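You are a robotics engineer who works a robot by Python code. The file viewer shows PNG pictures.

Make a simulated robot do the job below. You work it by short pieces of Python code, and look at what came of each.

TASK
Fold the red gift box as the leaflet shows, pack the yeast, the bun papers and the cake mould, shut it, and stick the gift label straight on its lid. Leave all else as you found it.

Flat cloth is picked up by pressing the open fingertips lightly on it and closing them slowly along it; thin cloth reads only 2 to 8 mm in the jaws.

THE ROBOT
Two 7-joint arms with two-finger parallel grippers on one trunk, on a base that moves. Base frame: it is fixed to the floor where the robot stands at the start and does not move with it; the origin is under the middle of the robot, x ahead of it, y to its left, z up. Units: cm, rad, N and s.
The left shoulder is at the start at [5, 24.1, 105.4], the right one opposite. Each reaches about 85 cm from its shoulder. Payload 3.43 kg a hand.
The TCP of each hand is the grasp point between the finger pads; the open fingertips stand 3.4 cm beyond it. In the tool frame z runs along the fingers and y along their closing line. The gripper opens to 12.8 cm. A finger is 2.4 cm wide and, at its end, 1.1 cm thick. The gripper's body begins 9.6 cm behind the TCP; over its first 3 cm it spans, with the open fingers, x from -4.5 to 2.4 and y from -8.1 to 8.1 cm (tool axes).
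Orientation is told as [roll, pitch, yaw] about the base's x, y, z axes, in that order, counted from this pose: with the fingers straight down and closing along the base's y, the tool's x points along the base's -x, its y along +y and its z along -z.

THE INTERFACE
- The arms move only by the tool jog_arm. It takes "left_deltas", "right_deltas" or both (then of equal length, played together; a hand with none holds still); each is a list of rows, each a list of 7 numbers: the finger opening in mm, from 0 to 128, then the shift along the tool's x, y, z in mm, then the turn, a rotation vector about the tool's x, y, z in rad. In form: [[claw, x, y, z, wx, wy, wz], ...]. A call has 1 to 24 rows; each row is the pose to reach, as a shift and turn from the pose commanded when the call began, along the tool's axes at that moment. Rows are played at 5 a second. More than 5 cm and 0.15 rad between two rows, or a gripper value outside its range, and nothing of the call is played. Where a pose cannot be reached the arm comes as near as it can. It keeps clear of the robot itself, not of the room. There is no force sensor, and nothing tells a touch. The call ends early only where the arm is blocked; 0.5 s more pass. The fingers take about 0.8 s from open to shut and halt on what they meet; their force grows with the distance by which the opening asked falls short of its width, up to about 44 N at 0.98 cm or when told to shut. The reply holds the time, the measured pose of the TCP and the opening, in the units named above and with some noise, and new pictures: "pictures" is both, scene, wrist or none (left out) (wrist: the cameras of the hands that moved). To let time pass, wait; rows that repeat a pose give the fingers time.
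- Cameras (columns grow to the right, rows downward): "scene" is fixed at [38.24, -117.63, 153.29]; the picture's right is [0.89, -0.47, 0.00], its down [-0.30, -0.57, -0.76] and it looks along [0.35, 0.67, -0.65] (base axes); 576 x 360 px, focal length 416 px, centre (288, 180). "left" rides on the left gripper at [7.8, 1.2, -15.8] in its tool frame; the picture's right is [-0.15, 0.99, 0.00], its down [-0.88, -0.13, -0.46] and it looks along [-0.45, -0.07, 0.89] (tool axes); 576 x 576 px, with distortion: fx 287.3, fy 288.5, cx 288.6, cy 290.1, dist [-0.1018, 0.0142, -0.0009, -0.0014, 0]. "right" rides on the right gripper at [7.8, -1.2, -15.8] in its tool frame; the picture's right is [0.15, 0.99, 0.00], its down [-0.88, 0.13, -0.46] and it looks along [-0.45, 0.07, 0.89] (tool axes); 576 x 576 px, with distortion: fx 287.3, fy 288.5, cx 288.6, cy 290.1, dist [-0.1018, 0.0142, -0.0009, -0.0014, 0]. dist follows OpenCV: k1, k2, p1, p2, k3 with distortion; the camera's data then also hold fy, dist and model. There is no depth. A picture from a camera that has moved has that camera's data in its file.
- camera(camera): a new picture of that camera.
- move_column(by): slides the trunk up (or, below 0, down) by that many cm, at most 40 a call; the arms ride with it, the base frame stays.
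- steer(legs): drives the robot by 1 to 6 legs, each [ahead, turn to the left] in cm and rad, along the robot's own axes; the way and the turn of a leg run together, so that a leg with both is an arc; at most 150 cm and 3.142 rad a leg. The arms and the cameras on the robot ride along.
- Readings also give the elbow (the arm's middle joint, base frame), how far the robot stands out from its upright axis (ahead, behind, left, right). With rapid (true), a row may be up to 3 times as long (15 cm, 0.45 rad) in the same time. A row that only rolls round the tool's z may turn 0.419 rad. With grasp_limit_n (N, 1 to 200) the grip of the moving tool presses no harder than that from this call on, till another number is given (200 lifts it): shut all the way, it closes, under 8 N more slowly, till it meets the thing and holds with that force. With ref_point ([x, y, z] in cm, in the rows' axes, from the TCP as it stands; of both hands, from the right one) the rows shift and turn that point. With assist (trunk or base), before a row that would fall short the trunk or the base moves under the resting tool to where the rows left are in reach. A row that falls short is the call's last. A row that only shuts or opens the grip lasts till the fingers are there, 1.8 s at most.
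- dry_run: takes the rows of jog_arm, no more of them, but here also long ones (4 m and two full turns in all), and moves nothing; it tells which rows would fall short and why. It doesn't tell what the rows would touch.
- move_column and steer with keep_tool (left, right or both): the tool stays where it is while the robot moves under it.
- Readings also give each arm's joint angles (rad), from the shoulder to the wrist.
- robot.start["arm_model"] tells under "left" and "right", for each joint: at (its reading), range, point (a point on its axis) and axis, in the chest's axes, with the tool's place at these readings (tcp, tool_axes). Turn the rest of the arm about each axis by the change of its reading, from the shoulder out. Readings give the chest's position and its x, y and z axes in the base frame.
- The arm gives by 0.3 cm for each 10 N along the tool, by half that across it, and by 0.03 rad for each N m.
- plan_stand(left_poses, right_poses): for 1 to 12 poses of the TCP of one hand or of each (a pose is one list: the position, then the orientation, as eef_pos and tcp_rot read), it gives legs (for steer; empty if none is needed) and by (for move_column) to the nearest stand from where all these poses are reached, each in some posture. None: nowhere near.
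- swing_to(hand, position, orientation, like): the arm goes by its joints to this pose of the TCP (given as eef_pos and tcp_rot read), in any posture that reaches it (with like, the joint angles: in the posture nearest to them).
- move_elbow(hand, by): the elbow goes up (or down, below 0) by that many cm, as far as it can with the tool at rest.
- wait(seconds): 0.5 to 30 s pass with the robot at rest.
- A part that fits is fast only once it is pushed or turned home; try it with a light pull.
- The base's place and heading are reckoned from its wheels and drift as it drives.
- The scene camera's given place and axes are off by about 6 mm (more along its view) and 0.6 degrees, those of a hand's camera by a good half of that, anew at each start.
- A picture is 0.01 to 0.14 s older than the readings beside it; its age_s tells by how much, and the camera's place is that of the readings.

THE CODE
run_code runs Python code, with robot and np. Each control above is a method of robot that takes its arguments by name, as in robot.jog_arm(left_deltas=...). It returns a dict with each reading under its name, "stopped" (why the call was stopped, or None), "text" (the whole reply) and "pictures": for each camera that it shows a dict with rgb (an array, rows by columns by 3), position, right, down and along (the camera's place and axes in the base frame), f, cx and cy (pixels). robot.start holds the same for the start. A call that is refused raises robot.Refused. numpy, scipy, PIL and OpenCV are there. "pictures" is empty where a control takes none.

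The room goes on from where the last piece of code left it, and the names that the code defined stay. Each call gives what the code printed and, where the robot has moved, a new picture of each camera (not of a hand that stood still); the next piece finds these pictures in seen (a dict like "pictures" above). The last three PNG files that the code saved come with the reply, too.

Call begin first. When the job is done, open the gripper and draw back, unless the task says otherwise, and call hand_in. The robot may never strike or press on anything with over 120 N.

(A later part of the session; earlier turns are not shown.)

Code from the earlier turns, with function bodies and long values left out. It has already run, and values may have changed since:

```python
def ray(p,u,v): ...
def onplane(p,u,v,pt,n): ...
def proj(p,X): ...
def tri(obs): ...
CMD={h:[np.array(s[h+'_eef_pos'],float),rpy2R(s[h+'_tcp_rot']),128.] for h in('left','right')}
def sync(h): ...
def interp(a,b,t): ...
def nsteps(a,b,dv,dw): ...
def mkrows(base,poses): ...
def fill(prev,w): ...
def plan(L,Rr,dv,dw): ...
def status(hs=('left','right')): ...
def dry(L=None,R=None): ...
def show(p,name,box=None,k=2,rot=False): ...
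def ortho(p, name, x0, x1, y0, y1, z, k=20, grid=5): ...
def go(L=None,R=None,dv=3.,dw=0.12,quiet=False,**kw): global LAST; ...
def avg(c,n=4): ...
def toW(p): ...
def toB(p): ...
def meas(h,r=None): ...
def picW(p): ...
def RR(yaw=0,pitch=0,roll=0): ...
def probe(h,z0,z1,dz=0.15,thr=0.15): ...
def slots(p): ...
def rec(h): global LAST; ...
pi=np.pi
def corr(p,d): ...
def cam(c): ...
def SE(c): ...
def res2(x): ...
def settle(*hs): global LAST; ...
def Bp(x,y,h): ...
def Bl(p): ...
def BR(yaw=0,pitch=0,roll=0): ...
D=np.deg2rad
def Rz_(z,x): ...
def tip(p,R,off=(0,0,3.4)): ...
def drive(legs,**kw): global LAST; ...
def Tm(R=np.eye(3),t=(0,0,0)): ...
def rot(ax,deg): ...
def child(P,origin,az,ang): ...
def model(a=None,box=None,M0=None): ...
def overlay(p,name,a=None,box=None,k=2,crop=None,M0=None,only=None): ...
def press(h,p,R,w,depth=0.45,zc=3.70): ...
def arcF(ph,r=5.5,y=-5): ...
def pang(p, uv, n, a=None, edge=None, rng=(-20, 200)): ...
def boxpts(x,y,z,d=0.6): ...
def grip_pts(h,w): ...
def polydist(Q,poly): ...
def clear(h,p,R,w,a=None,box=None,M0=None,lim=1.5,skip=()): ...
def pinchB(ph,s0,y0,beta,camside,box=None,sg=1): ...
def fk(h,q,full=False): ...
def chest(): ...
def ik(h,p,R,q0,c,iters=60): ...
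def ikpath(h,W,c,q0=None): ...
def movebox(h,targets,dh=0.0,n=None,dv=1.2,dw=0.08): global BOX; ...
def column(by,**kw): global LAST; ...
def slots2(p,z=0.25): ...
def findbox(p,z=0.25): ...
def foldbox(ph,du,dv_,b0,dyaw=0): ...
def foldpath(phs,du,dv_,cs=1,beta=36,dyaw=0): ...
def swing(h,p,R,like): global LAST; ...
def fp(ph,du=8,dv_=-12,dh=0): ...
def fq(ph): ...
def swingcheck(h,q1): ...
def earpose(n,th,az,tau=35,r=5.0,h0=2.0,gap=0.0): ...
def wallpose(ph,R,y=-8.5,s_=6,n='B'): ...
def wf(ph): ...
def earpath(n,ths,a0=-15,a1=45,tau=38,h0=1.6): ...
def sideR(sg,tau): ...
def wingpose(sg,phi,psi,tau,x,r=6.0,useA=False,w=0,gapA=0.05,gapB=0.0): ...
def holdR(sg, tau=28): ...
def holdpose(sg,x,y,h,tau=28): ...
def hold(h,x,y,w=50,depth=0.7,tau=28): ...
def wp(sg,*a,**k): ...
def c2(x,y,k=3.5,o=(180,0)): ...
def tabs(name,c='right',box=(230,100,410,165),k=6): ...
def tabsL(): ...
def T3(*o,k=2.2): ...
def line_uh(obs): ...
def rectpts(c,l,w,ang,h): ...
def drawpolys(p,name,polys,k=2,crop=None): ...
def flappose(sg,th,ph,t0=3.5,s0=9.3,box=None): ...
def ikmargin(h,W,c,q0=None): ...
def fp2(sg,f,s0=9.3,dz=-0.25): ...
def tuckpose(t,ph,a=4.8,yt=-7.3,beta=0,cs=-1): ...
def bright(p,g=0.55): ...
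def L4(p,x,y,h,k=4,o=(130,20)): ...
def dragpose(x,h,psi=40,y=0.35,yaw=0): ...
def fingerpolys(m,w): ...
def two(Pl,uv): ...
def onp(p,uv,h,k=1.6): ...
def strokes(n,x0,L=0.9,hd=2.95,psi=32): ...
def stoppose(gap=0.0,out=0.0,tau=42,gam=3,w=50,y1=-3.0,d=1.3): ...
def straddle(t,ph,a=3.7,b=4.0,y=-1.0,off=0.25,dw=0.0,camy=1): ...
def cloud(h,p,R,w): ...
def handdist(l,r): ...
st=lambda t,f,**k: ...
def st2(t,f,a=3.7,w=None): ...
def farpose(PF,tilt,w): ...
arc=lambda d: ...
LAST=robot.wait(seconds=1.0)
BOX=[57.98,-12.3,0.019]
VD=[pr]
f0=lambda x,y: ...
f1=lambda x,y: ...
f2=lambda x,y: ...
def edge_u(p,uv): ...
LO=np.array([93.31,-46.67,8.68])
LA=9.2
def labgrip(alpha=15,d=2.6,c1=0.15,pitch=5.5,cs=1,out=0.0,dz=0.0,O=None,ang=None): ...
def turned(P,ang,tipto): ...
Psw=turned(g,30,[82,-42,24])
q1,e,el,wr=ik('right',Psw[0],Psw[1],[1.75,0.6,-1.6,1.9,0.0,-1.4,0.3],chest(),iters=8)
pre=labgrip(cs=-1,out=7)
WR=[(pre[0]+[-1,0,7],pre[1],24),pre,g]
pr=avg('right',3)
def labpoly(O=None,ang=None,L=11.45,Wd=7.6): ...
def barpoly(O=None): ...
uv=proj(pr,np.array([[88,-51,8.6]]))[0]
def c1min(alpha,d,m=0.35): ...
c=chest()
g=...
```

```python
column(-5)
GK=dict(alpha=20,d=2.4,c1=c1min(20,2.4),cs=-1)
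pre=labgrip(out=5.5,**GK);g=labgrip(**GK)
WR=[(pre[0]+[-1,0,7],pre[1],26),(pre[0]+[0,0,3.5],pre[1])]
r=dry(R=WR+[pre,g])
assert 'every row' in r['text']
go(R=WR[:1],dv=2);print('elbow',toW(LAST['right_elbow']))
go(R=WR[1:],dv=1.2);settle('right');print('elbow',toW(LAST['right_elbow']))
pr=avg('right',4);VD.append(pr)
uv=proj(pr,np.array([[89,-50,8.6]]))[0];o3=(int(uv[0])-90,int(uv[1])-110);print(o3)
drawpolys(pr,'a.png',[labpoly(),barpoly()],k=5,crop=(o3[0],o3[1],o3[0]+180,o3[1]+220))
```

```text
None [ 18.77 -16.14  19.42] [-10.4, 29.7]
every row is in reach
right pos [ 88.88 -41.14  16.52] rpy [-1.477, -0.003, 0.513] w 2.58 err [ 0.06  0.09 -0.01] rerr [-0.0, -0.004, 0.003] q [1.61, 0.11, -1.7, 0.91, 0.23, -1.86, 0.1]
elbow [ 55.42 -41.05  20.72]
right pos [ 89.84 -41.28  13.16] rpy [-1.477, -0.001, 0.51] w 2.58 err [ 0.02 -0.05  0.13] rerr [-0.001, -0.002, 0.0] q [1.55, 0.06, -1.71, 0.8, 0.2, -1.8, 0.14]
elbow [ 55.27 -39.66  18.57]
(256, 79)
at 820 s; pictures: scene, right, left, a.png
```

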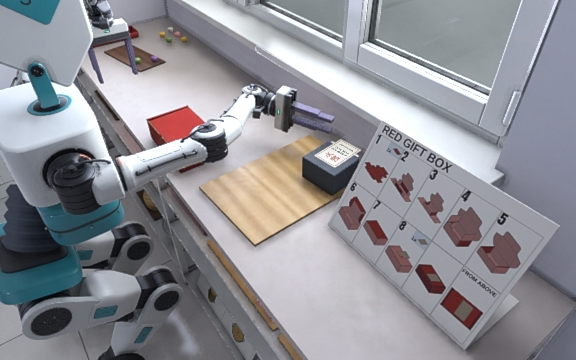

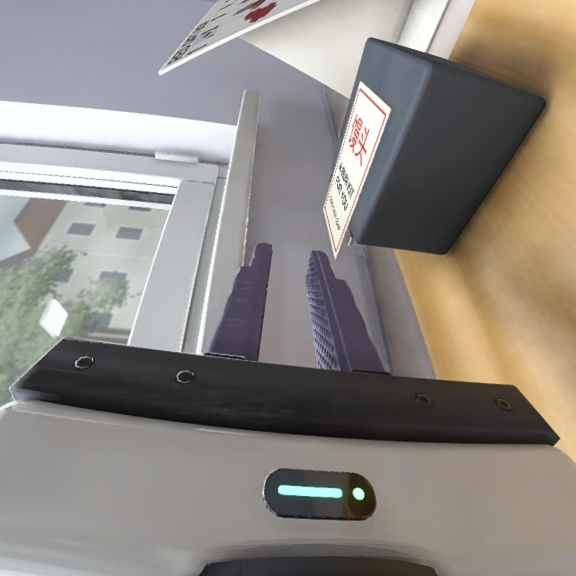

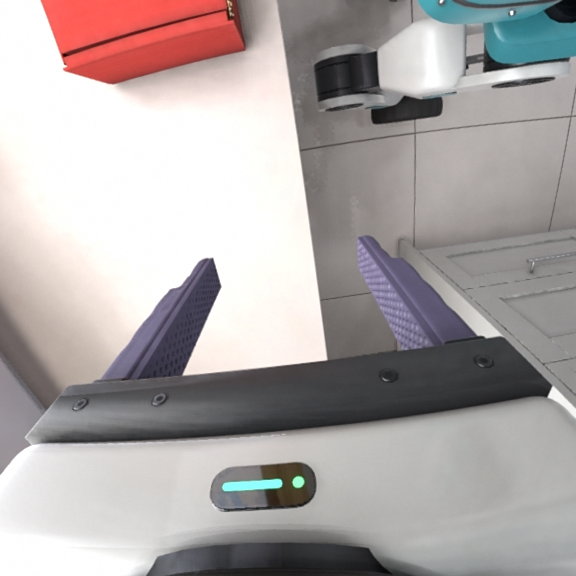

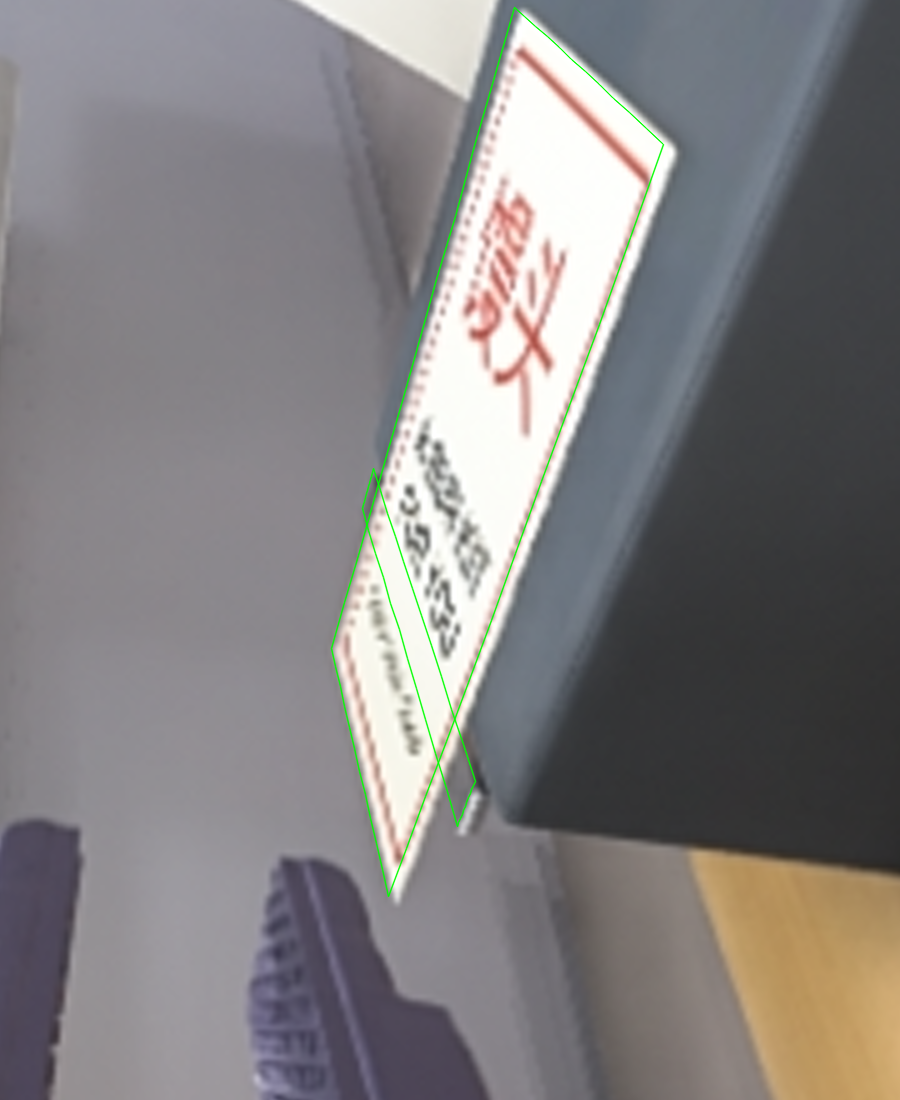

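```python
from scipy.optimize import least_squares
obs=(np.array([(397,903),(334,651),(521,11),(678,150)])+.5)/5-.5+np.array(o3)
res=least_squares(lambda x:np.r_[(proj(pr,labpoly(LO+x[:3],LA+x[3]))-obs).ravel(),x[:3]*1.0,x[3]*0.5],np.zeros(4));print(res.x.round(2),res.fun.round(1))
LO=LO+res.x[:3];LA=LA+res.x[3]
pre=labgrip(out=5.2,**GK)
go(R=[pre],dv=0.8);settle('right');print('elbow',toW(LAST['right_elbow']))
pr=avg('right',4);VD.append(pr)
g=labgrip(**GK)
def fpolys(p,R,w):
    return [np.array([p+R@np.array(q) for q in((1.2,s*w/20,3.4),(-1.2,s*w/20,3.4),(-1.2,s*w/20,-1),(1.2,s*w/20,-1))]) for s in(1,-1)]
drawpolys(pr,'a.png',[labpoly(),barpoly()]+fpolys(*meas('right'),26),k=5,crop=(210,120,390,320))
```

```text
[-0.02  0.14 -0.11  0.  ] [-0.2  0.   0.6  0.3  0.4 -0.2 -0.4 -0.1 -0.   0.1 -0.1  0. ]
right pos [ 89.9  -41.45   9.29] rpy [-1.476, -0.004, 0.511] w 2.58 err [-0.04 -0.1  -0.1 ] rerr [0.001, -0.004, 0.001] q [1.48, 0.05, -1.72, 0.76, 0.18, -1.77, 0.2]
elbow [ 55.15 -39.4   16.35]
at 822 s; pictures: scene, right, a.png
```

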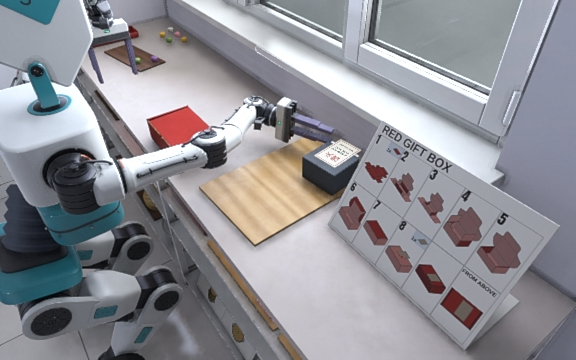

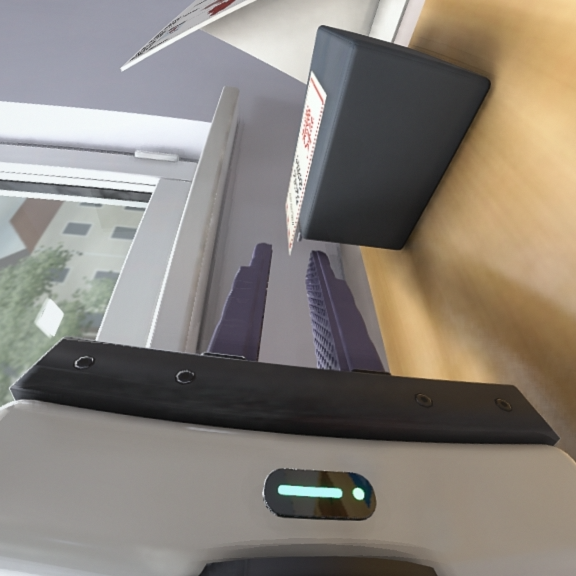

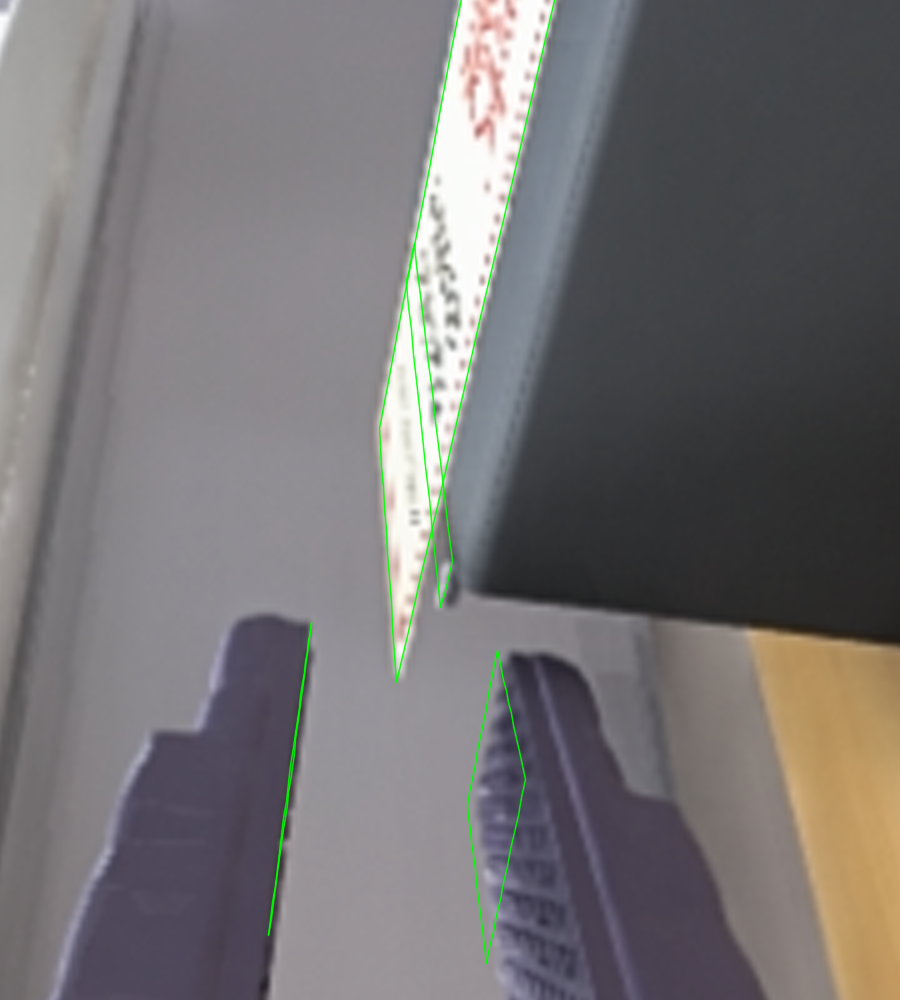

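```python
GK.update(pitch=4.5,dz=0.25)
go(R=[labgrip(out=3.5,**GK)],dv=0.6,quiet=True);settle('right')
go(R=[labgrip(out=0,**GK)],dv=0.5)
pr=avg('right',4)
drawpolys(pr,'a.png',[labpoly(),barpoly()]+fpolys(*meas('right'),26),k=5,crop=(210,120,390,320))
m=meas('right');a_=D(LA);e1=np.array([np.cos(a_),np.sin(a_),0]);e2=np.array([-np.sin(a_),np.cos(a_),0])
print([np.array([(x-LO)@e1,(x-LO)@e2,(x-LO)[2]]).round(2) for x in fpolys(*m,0)[0]])
ps=avg('scene',3);show(ps,'b.png',(270,90,390,200),7)
```

```text
right pos [ 92.69 -45.93   9.11] rpy [-1.496, -0.002, 0.509] w 2.58 err [ 0.22 -0.07  0.02] rerr [-0.002, -0.004, -0.001] q [1.46, 0.06, -1.72, 0.6, 0.15, -1.61, 0.18]
[array([-0.47, -2.92,  0.28]), array([ 1.79, -2.1 ,  0.29]), array([0.29, 2.03, 0.62]), array([-1.97,  1.21,  0.61])]
at 826 s; pictures: scene, right, a.png, b.png
```

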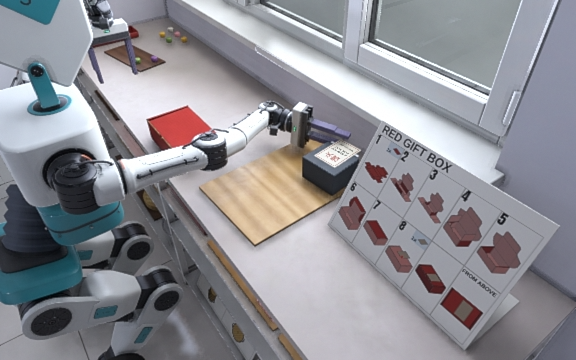

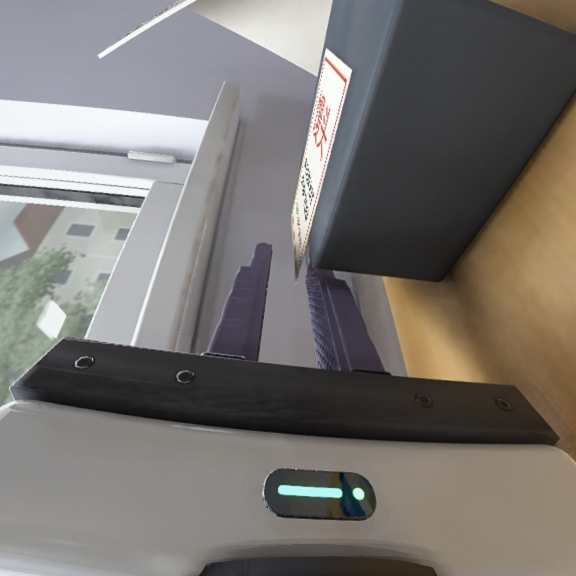

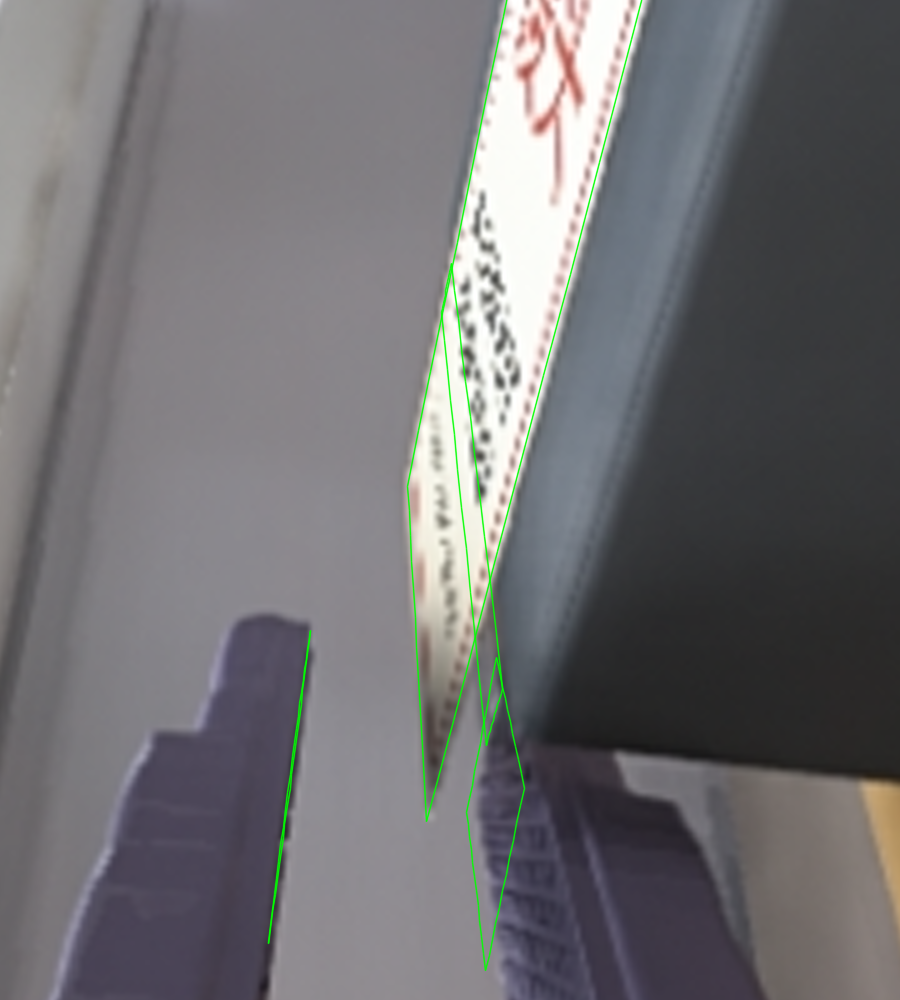

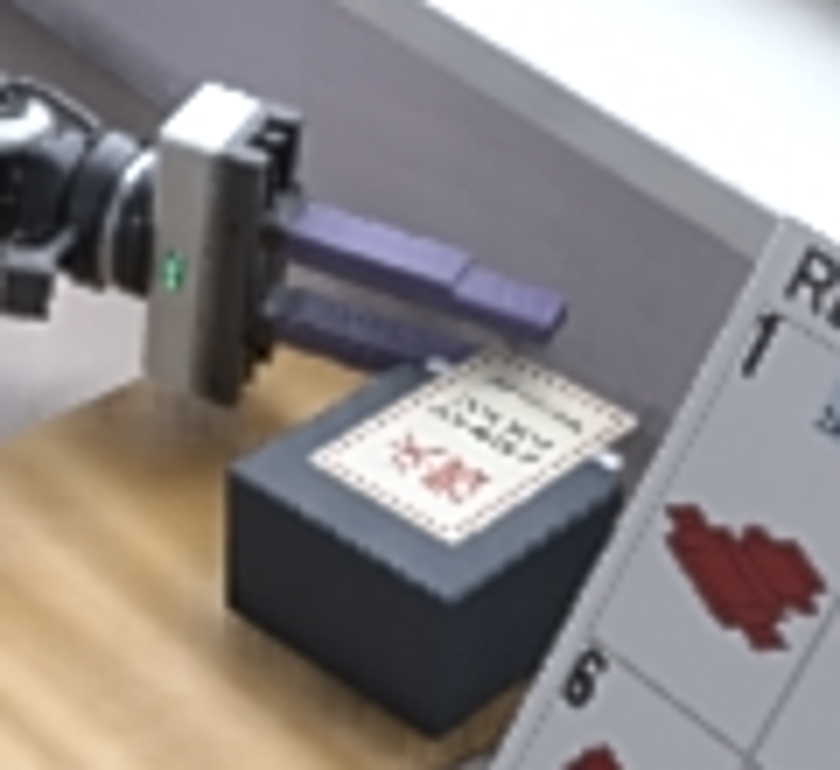

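```python
GK['c1']-=0.35
go(R=[labgrip(out=0,**GK)],dv=0.3)
m=meas('right');print([np.array([(x-LO)@e1,(x-LO)@e2,(x-LO)[2]]).round(2) for x in fpolys(*m,0)[0]])
go(R=[(None,None,14)],quiet=True);LAST=robot.wait(seconds=0.6)
go(R=[(None,None,7)],quiet=True);LAST=robot.wait(seconds=0.6)
go(R=[(None,None,0)],grasp_limit_n=40);LAST=robot.wait(seconds=0.6);status(['right'])
GM=meas('right')
pr=avg('right',4)
drawpolys(pr,'a.png',[labpoly(),barpoly()],k=4,crop=(210,30,400,320))
ps=avg('scene',3);show(ps,'b.png',(270,90,390,200),7)
```

```text
right pos [ 92.31 -46.06   9.14] rpy [-1.496, -0.002, 0.509] w 2.58 err [ 0.18 -0.14  0.05] rerr [-0.002, -0.004, -0.001] q [1.46, 0.09, -1.72, 0.66, 0.15, -1.64, 0.18]
[array([-0.86, -2.98,  0.31]), array([ 1.39, -2.16,  0.32]), array([-0.1 ,  1.96,  0.65]), array([-2.36,  1.15,  0.64])]
right pos [ 92.29 -46.04   9.29] rpy [-1.499, -0.003, 0.51] w 0.0 err [ 0.17 -0.12  0.2 ] rerr [-0.004, -0.006, 0.0] q [1.46, 0.08, -1.72, 0.65, 0.14, -1.63, 0.18]
right pos [ 92.23 -46.05   9.07] rpy [-1.496, 0.0, 0.508] w 0.0 err [ 0.11 -0.13 -0.02] rerr [-0.003, -0.002, -0.002] q [1.46, 0.08, -1.72, 0.65, 0.14, -1.63, 0.18]
at 832 s; pictures: scene, right, a.png, b.png
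```

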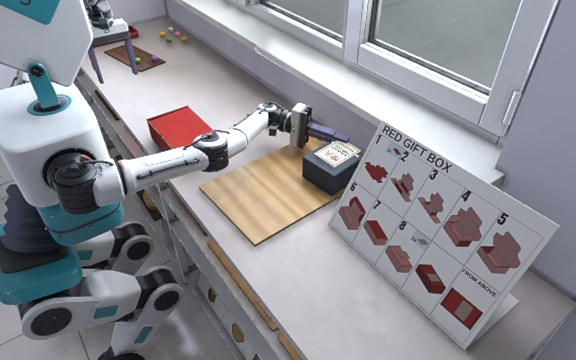

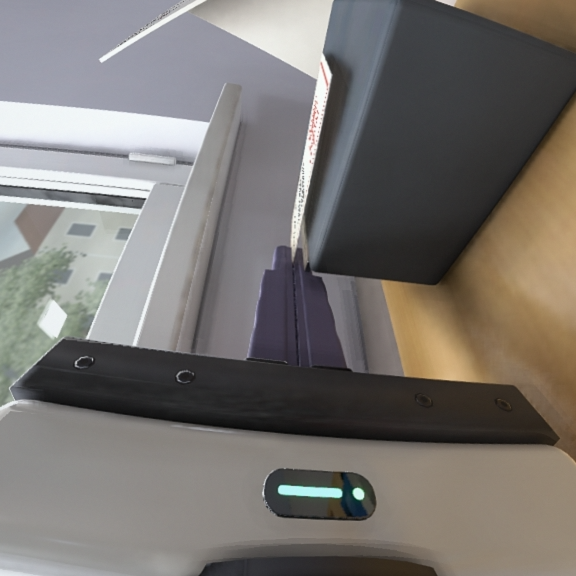

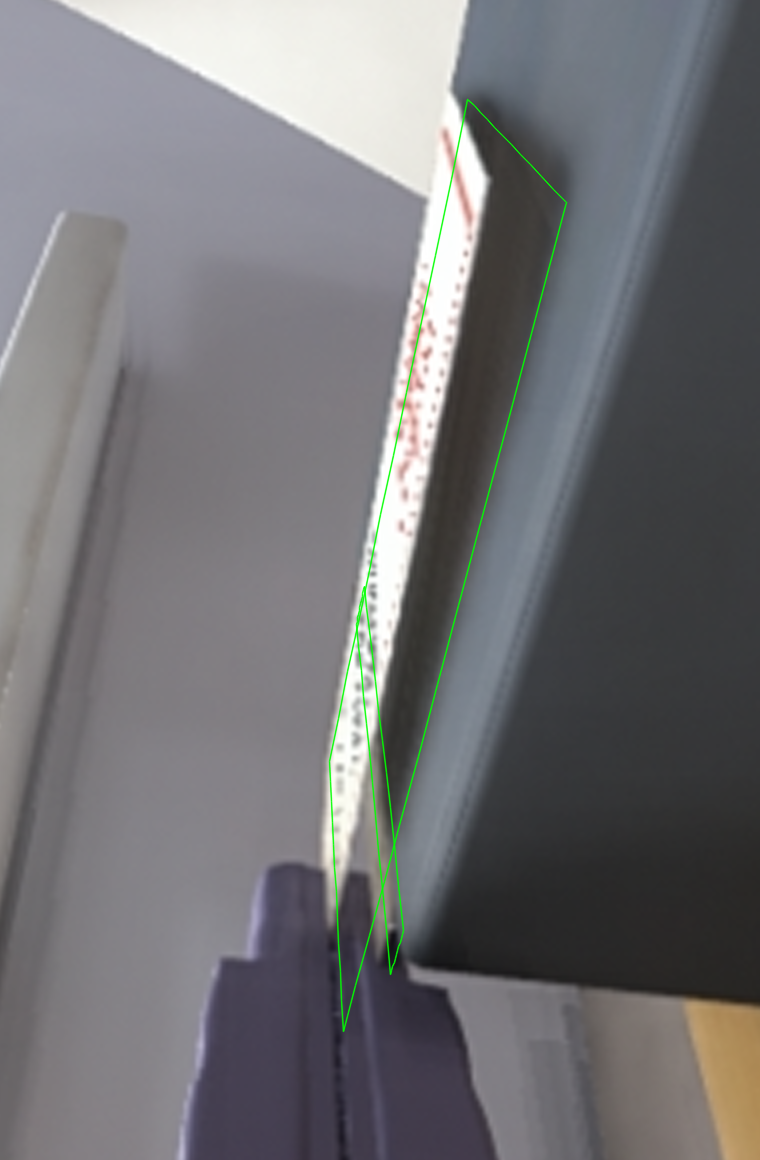

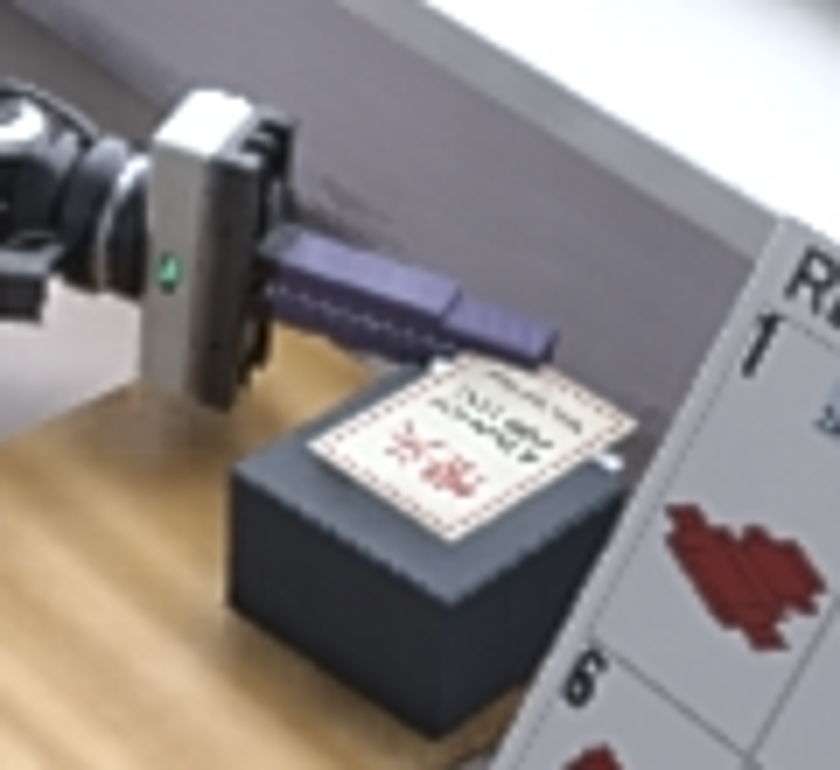

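```python
p,R,_=CMD['right']
go(R=[(p+[0,0,1.5],),(p+[-1.5,0.3,4.5],)],dv=0.6)
pr=avg('right',4);show(pr,'a.png',(210,30,400,320),4)
ps=avg('scene',3);show(ps,'b.png',(270,80,390,200),7)
print(toW(LAST['right_elbow']))
```

```text
right pos [ 90.75 -45.66  13.56] rpy [-1.496, 0.0, 0.511] w 0.0 err [ 0.12 -0.04 -0.03] rerr [-0.003, -0.002, 0.001] q [1.55, 0.16, -1.73, 0.85, 0.19, -1.75, 0.15]
[ 54.96 -42.71  19.28]
at 834 s; pictures: scene, right, a.png, b.png
```

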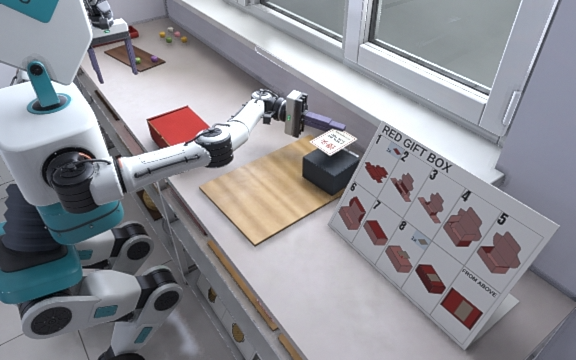

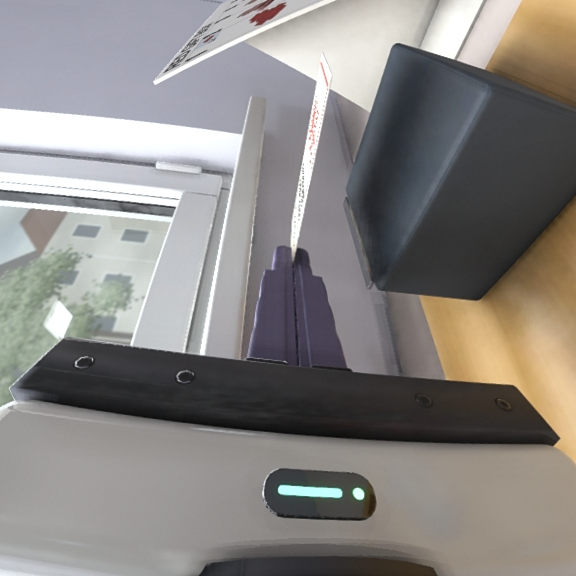

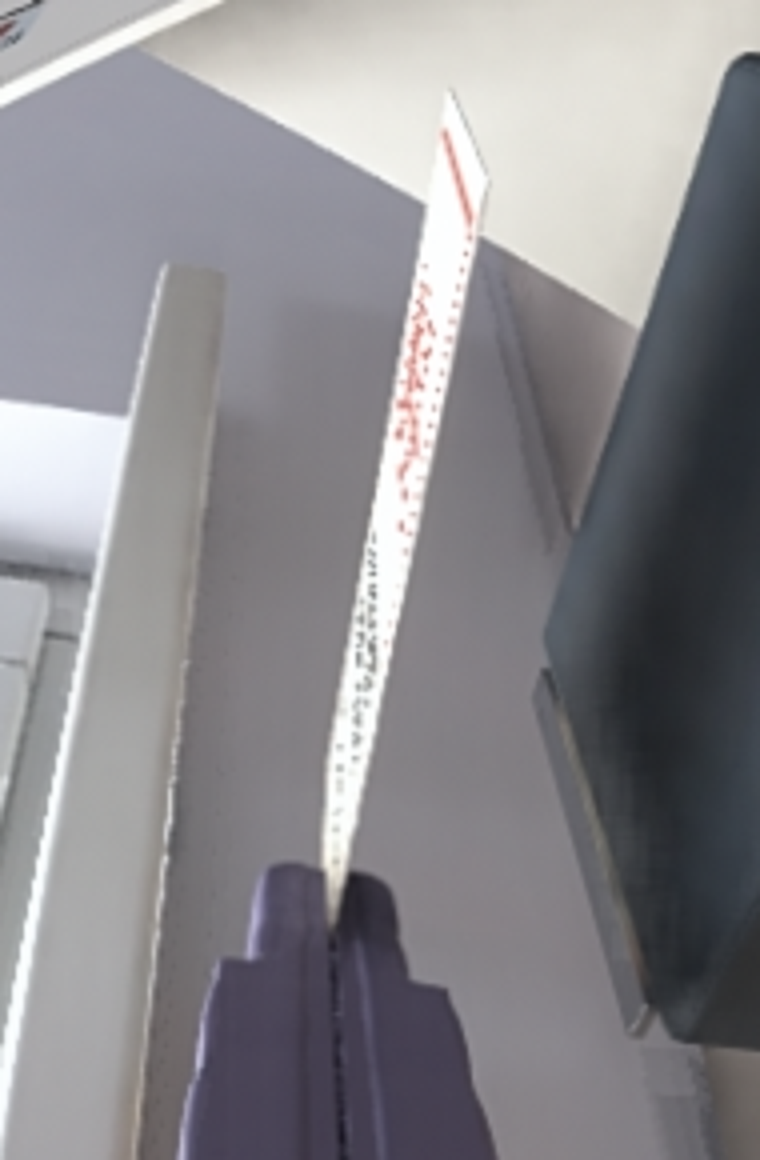

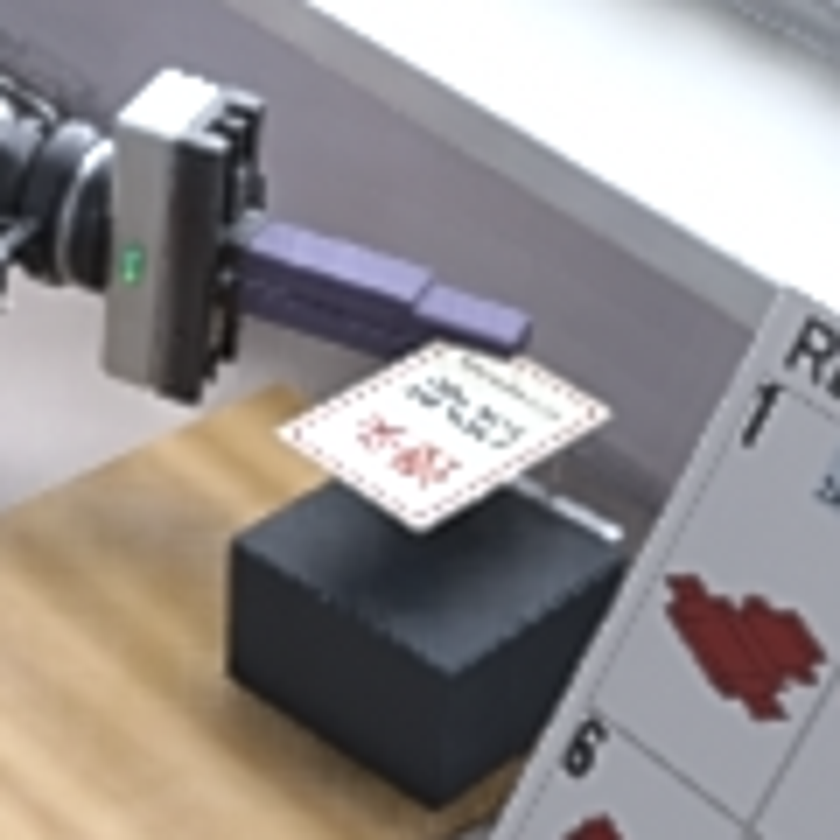

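```python
LT=(labpoly()-GM[0])@GM[1];print(LT.round(2));LT[:,1]=0
column(15);drive([[-5,0]]);status(['right']);print(chest())
def labplace(beta=15,lift=0.0,hl=7.8,slope=0.0,dx=0.0,dy=0.0,dyaw=0.0,th=0.0):
    # pose of the right tool that puts the label's +y long edge on the lid
    e1t=(LT[0]-LT[3]+LT[1]-LT[2]);e1t/=np.linalg.norm(e1t);e2t=(LT[0]-LT[1]+LT[3]-LT[2]);e2t-=e1t*(e2t@e1t);e2t/=np.linalg.norm(e2t)
    Mt=np.stack([e1t,e2t,np.cross(e1t,e2t)],1)
    Rb=rot('z',np.rad2deg(BOX[2])+dyaw)@rot('y',-slope+th)
    b=D(beta);Mw=Rb@np.stack([[-1,0,0],[0,-np.cos(b),np.sin(b)],np.cross([-1,0,0],[0,-np.cos(b),np.sin(b)])],1)
    R=Mw@Mt.T;mid=(LT[1]+LT[2])/2
    return Bp(-0.1+dx,-1.94+3.8+dy,hl+lift)-R@mid,R
Pp=labplace(lift=0);print(Bl(Pp[0]).round(2),Pp[1][:,2].round(2),[Bl(Pp[0]+Pp[1]@x).round(2) for x in LT])
print(clear('right',*Pp,0,lim=3))
for lift in(14,0):
    P_=labplace(lift=lift);q,e,el,wr=ik('right',P_[0],P_[1],[1.4,0.9,-1.5,1.7,-0.1,1.2,0.3],chest(),iters=9);print(q.round(2),round(e,2),el.round(0),wr.round(0))
```

```text
[[-0.69  0.43  0.97]
 [ 1.9  -0.1   8.09]
 [12.66  0.19  4.21]
 [10.07  0.72 -2.92]]
None [ 18.84 -15.98  34.92] [-26.0, 14.1]
None [16.07, -14.3, 0.143] [ 14.16 -16.19]
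right pos [ 85.91 -45.64  28.55] rpy [-1.499, -0.001, 0.509] w 0.0 err [0. 0. 0.] rerr [0.0, 0.0, 0.0] q [1.55, 0.16, -1.72, 0.85, 0.19, -1.75, 0.15]
[ 14.03 -16.24  34.98]
[-4.86 -6.11  9.94] [-0.36  0.9  -0.24] [array([-5.84, -5.46,  9.76]), array([-5.82,  1.86,  7.8 ]), array([5.62, 1.86, 7.8 ]), array([ 5.61, -5.46,  9.76])]
{'f+:F': 0.5, 'f+:FR': 2.1, 'f+:lid': 0.3, 'f+:tuck': 0.7, 'f+:lR': 1.6, 'f+:R': 1.6, 'f+:R1': 1.4, 'f+:R2': 1.5, 'f-:F': 1.5, 'f-:lid': 1.4, 'f-:tuck': 1.7}
[ 1.43  0.83 -1.55  1.71 -0.35  1.06  0.16] 0.0 [ 41. -62.  32.] [ 62. -40.  30.]
[ 1.17  0.74 -1.61  1.53 -0.4   1.06 -0.14] 0.0 [ 41. -60.  25.] [ 62. -40.  16.]
at 839 s; pictures: scene, right, left
```

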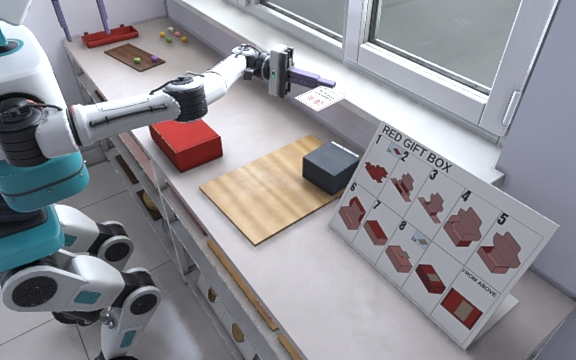

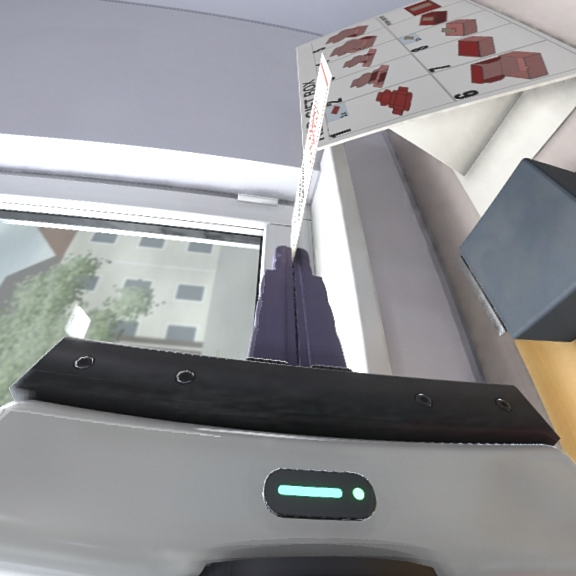

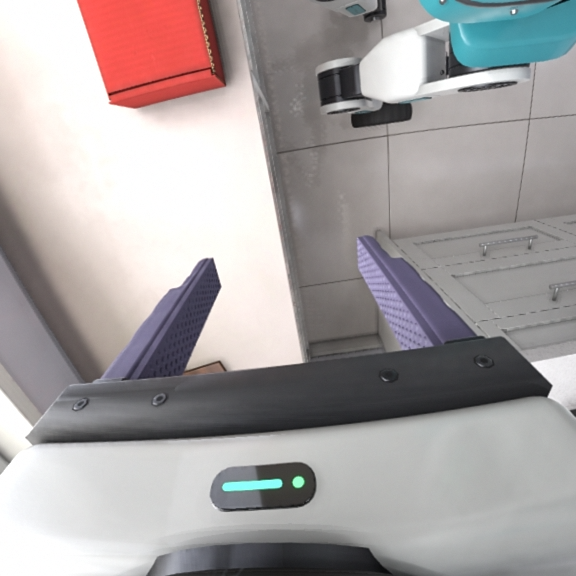

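```python
p,R,_=CMD['right']
P1=([76,-42,30],rot('z',40)@R)
r=dry(R=[P1]);assert 'every row' in r['text']
go(R=[P1],dv=2,dw=0.08);settle('right')
q0=np.array(LAST['right_joint angles'])
Pf=labplace(lift=16);qf,e,el,wr=ik('right',Pf[0],Pf[1],[1.45,0.83,-1.55,1.75,-0.3,1.06,0.16],chest(),iters=9)
print(q0.round(2),qf.round(2))
for t in np.linspace(0,1,9):
    P,Rr=fk('right',q0+(qf-q0)*t);P=P+chest();print(round(t,2),P.round(0),Rr[:,2].round(1),[(P+Rr@x).round(0) for x in LT[2:]])
```

```text
every row is in reach
right pos [ 75.84 -41.95  30.16] rpy [-1.496, -0.002, 1.207] w 0.0 err [-0.16  0.05  0.16] rerr [0.002, 0.002, -0.0] q [1.67, 0.82, -1.78, 2.04, 0.08, -1.59, 0.16]
[ 1.67  0.82 -1.78  2.04  0.08 -1.59  0.16] [ 1.49  0.83 -1.55  1.72 -0.32  1.07  0.19]
0.0 [ 75. -43.  30.] [ 0.9 -0.4 -0.1] [array([ 75., -56.,  30.]), array([ 69., -51.,  30.])]
0.12 [ 78. -37.  30.] [ 1.  -0.1 -0.1] [array([ 81., -50.,  29.]), array([ 74., -47.,  30.])]
0.25 [ 79. -30.  31.] [ 1.   0.2 -0.1] [array([ 85., -42.,  30.]), array([ 78., -41.,  30.])]
0.38 [ 77. -25.  31.] [ 0.9  0.5 -0.1] [array([ 87., -34.,  30.]), array([ 80., -35.,  30.])]
0.5 [ 74. -20.  31.] [ 0.7  0.7 -0.1] [array([ 86., -26.,  30.]), array([ 79., -29.,  30.])]
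0.62 [ 70. -16.  30.] [ 0.5  0.9 -0.1] [array([ 83., -19.,  29.]), array([ 77., -24.,  30.])]
0.75 [ 64. -15.  29.] [ 0.2  1.  -0.1] [array([ 78., -14.,  28.]), array([ 74., -20.,  29.])]
0.88 [ 59. -16.  28.] [-0.1  1.  -0.2] [array([ 71., -11.,  26.]), array([ 69., -18.,  28.])]
1.0 [ 53. -19.  26.] [-0.4  0.9 -0.2] [array([ 64., -10.,  24.]), array([ 64., -18.,  26.])]
at 842 s; pictures: scene, right
```

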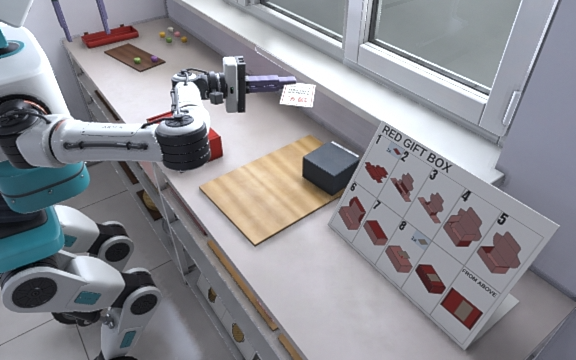

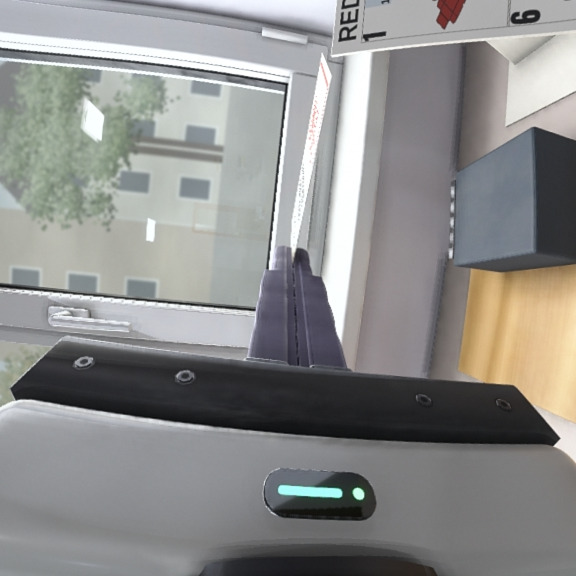

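```python
WL=[(Bp(0,12,20),BR(pi/2),70),(Bp(0,5,14.5),BR(pi/2),70)]
print([handdist((x[0],x[1],70),CMD['right']) for x in WL],handdist((Bp(0,2.6,11),BR(pi/2),70),CMD['right']))
r=dry(L=WL);assert 'every row' in r['text']
go(L=WL[:1]);settle('left');pa=avg('left',3)
go(L=WL[1:]);settle('left');pb=avg('left',3)
overlay(pa,'a.png',k=3,crop=(130,0,430,300),only=['lid','L1','R1'])
overlay(pb,'b.png',k=3,crop=(110,0,440,330),only=['lid','L1','R1'])
```

```text
[17.5, 10.6] 8.4
every row is in reach
left pos [57.86 -0.58 20.05] rpy [-0.002, -0.001, 1.586] w 6.98 err [ 0.11 -0.28  0.05] rerr [0.001, -0.002, -0.004] q [2.12, 0.59, -2.0, 1.79, -1.14, 1.39, -0.51]
left pos [57.67 -7.09 14.47] rpy [-0.003, -0.001, 1.588] w 6.98 err [-0.22  0.21 -0.03] rerr [0.001, -0.003, -0.002] q [2.01, 0.4, -2.02, 1.75, -1.2, 1.25, -0.37]
at 846 s; pictures: scene, left, a.png, b.png
```

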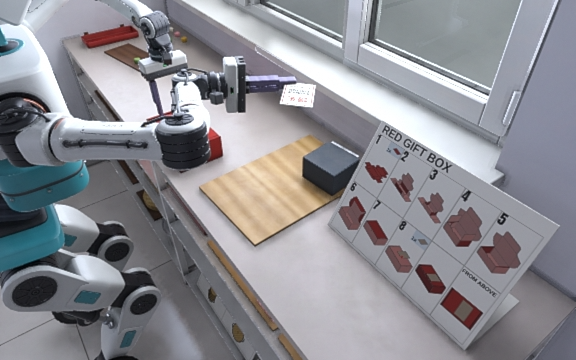

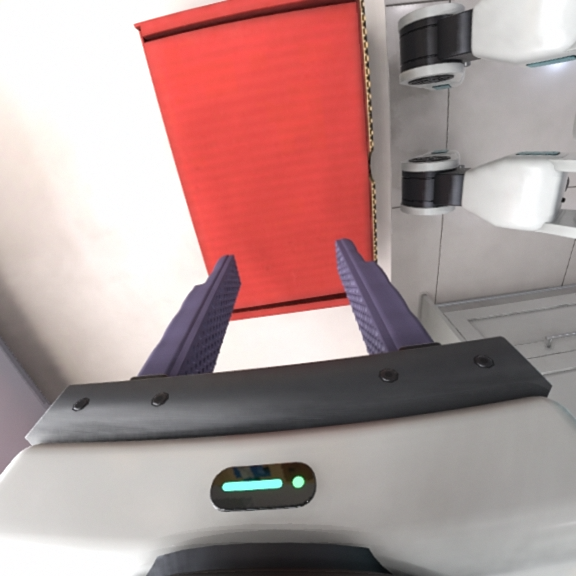

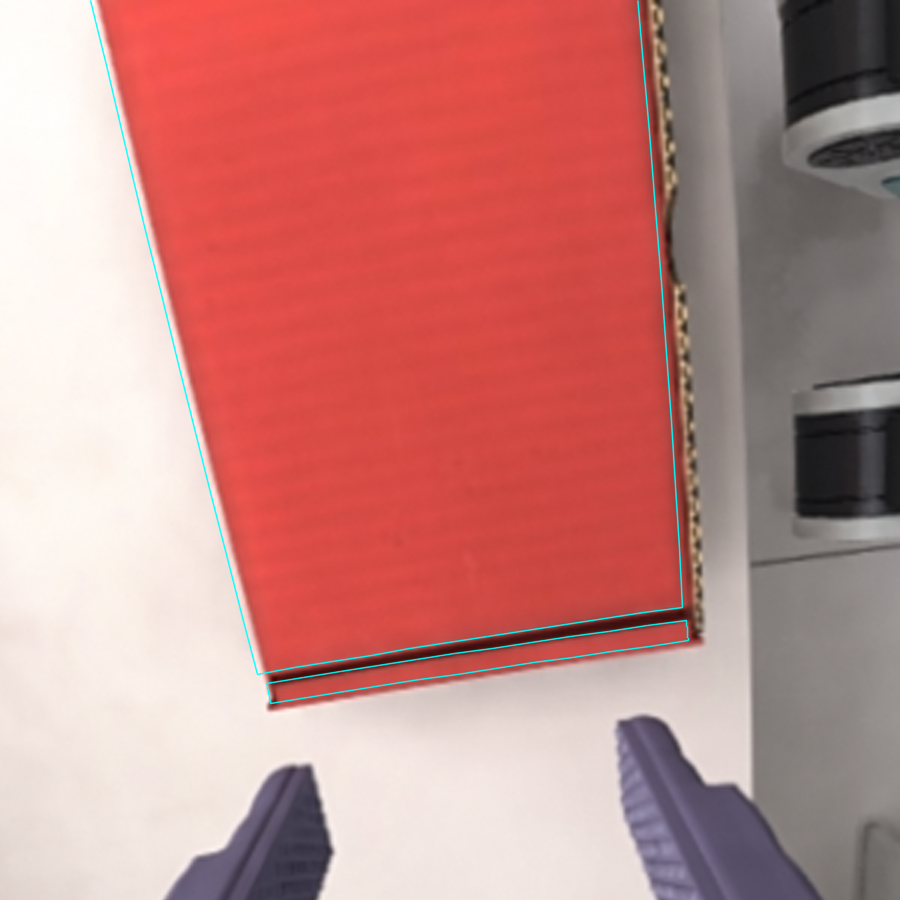

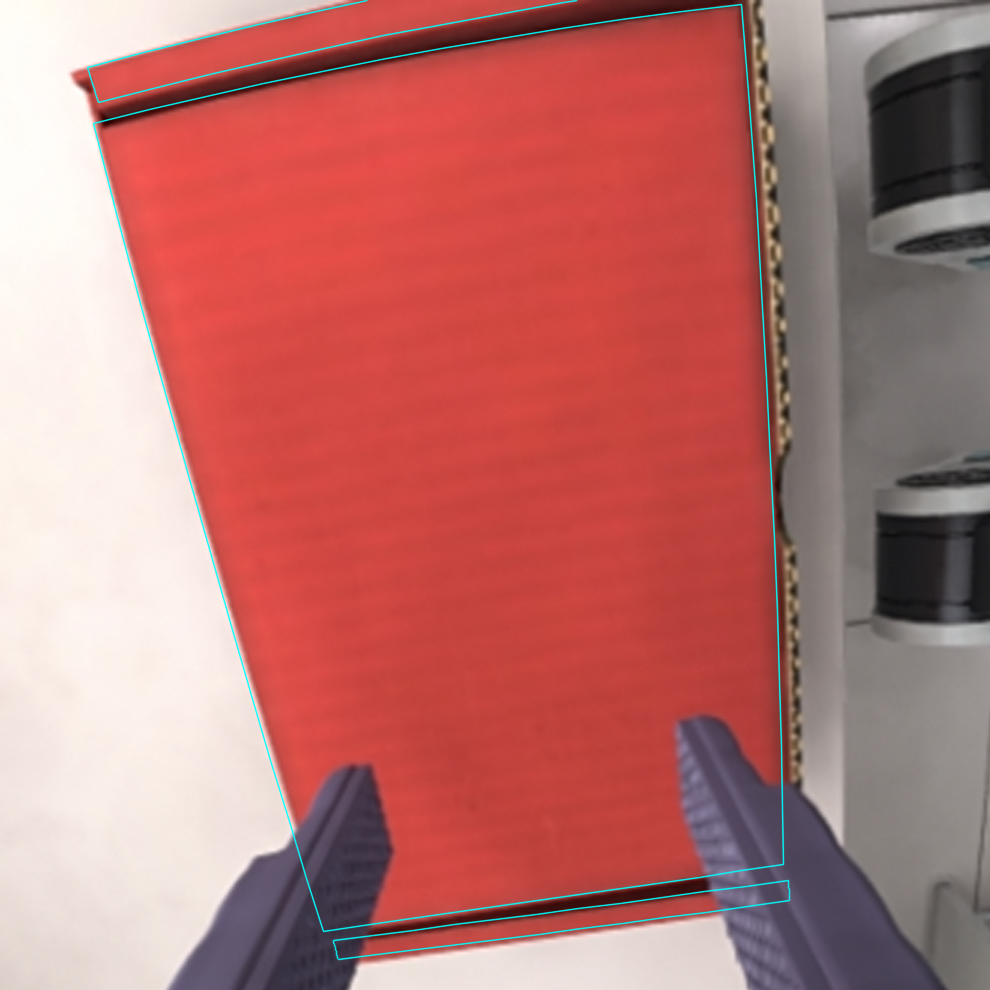

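```python
BOX=[57.88,-12.3,0.018]
def feel(x,y,z0=8.4,z1=6.8,thr=0.3,w=0):
    go(L=[(Bp(x,y,z0+3.4+0.9),BR(pi/2),w)],dv=1.5,quiet=True);settle('left')
    go(L=[(Bp(x,y,z0+3.4+0.3),BR(pi/2),w)],dv=0.5,quiet=True);settle('left')
    out=[]
    for z in np.arange(z0,z1,-0.15):
        go(L=[(Bp(x,y,z+3.4),)],quiet=True);m=meas('left')[0][2]-3.4;out.append('%.2f>%.2f'%(z,m))
        if m-z>thr: break
    print(x,y,out)
    go(L=[(Bp(x,y,z0+3.4+0.9),)],dv=0.8,quiet=True)
go(L=[(None,None,0)],quiet=True,grasp_limit_n=20)
feel(5.6,2);feel(-5.0,2)
go(L=[(Bp(0,5,14.5),BR(pi/2),70)],quiet=True);settle('left');pb=avg('left',3)
overlay(pb,'b.png',k=3,crop=(110,0,440,330),only=['lid'])
```

```text
5.6 2 ['8.40>8.53', '8.25>8.37', '8.10>8.21', '7.95>8.00', '7.80>7.74', '7.65>7.70', '7.50>7.69', '7.35>7.80']
-5.0 2 ['8.40>8.46', '8.25>8.16', '8.10>8.07', '7.95>7.95', '7.80>7.84', '7.65>7.59', '7.50>7.50', '7.35>7.48', '7.20>7.48', '7.05>7.47']
at 869 s; pictures: scene, b.png
```

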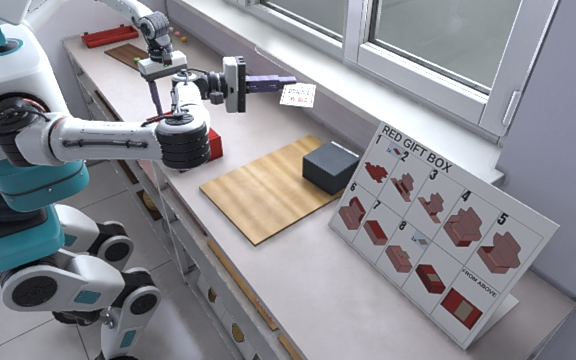

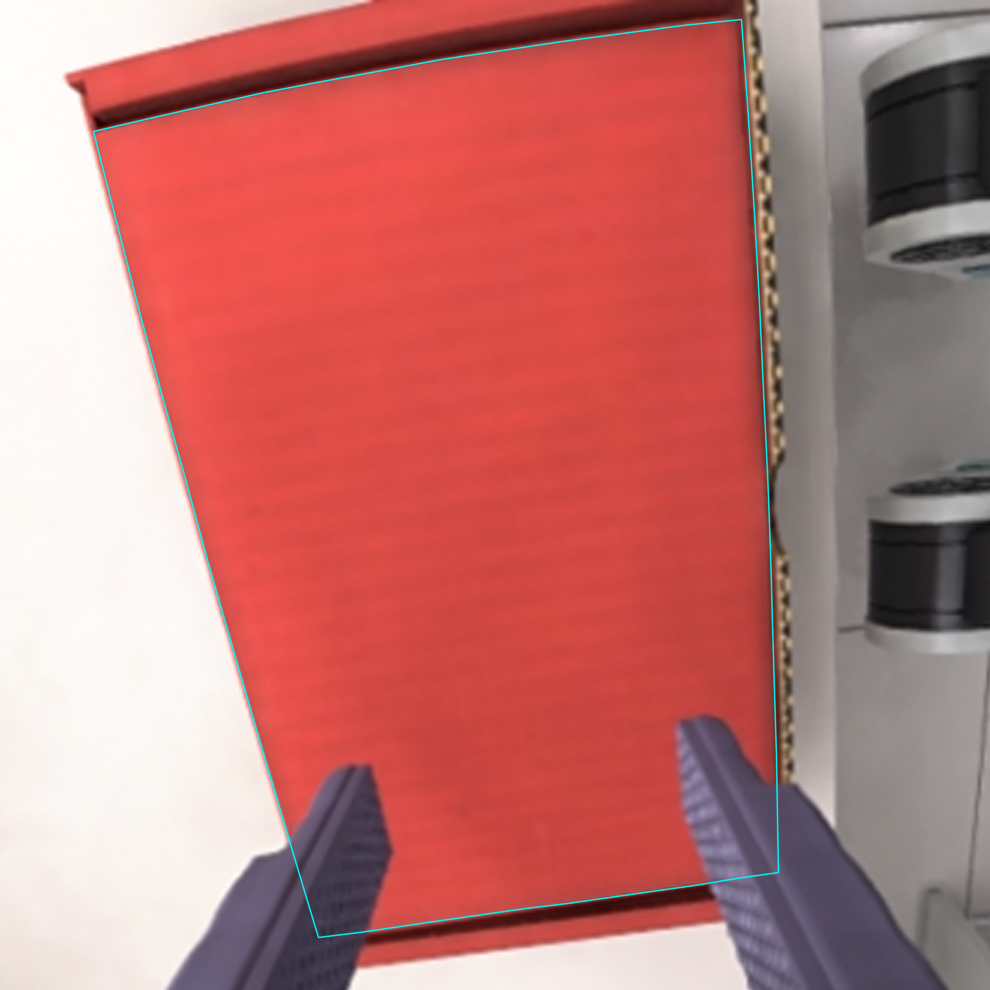

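```python
go(L=[(Bp(0,22,20),BR(pi/2),70)])
HL=7.58;SL_=1.2
Pf=labplace(lift=14,hl=HL,slope=SL_);qf,e,el,wr=ik('right',Pf[0],Pf[1],qf,chest(),iters=9)
q0=np.array(LAST['right_joint angles']);qm=(q0+qf)/2;Pm,Rm_=fk('right',qm)
swing('right',Pm+chest(),Rm_,qm)
swing('right',Pf[0],Pf[1],qf)
print(toW(LAST['right_elbow']),CMD['right'][2])
pr=avg('right',2);show(pr,'a.png',(210,30,400,320),3)
```

```text
left pos [57.51  9.63 20.2 ] rpy [-0.002, 0.0, 1.586] w 7.01 err [ 0.02 -0.07  0.2 ] rerr [0.0, -0.002, -0.003] q [2.18, 0.86, -2.08, 1.85, -1.2, 1.45, -0.71]
right pos [ 74.22 -19.92  29.11] rpy [-1.49, -0.027, 2.354] w 0.0 err [0. 0. 0.] rerr [0.0, 0.0, 0.0] q [1.56, 0.85, -1.68, 1.9, -0.13, -0.28, 0.14]
right pos [ 53.13 -18.64  23.59] rpy [-1.322, -0.07, -2.788] w 0.0 err [0. 0. 0.] rerr [0.0, 0.0, 0.0] q [1.41, 0.86, -1.54, 1.73, -0.36, 1.04, 0.14]
[ 41.06 -62.1   31.91] 0.0
at 877 s; pictures: scene, right, left, a.png
```

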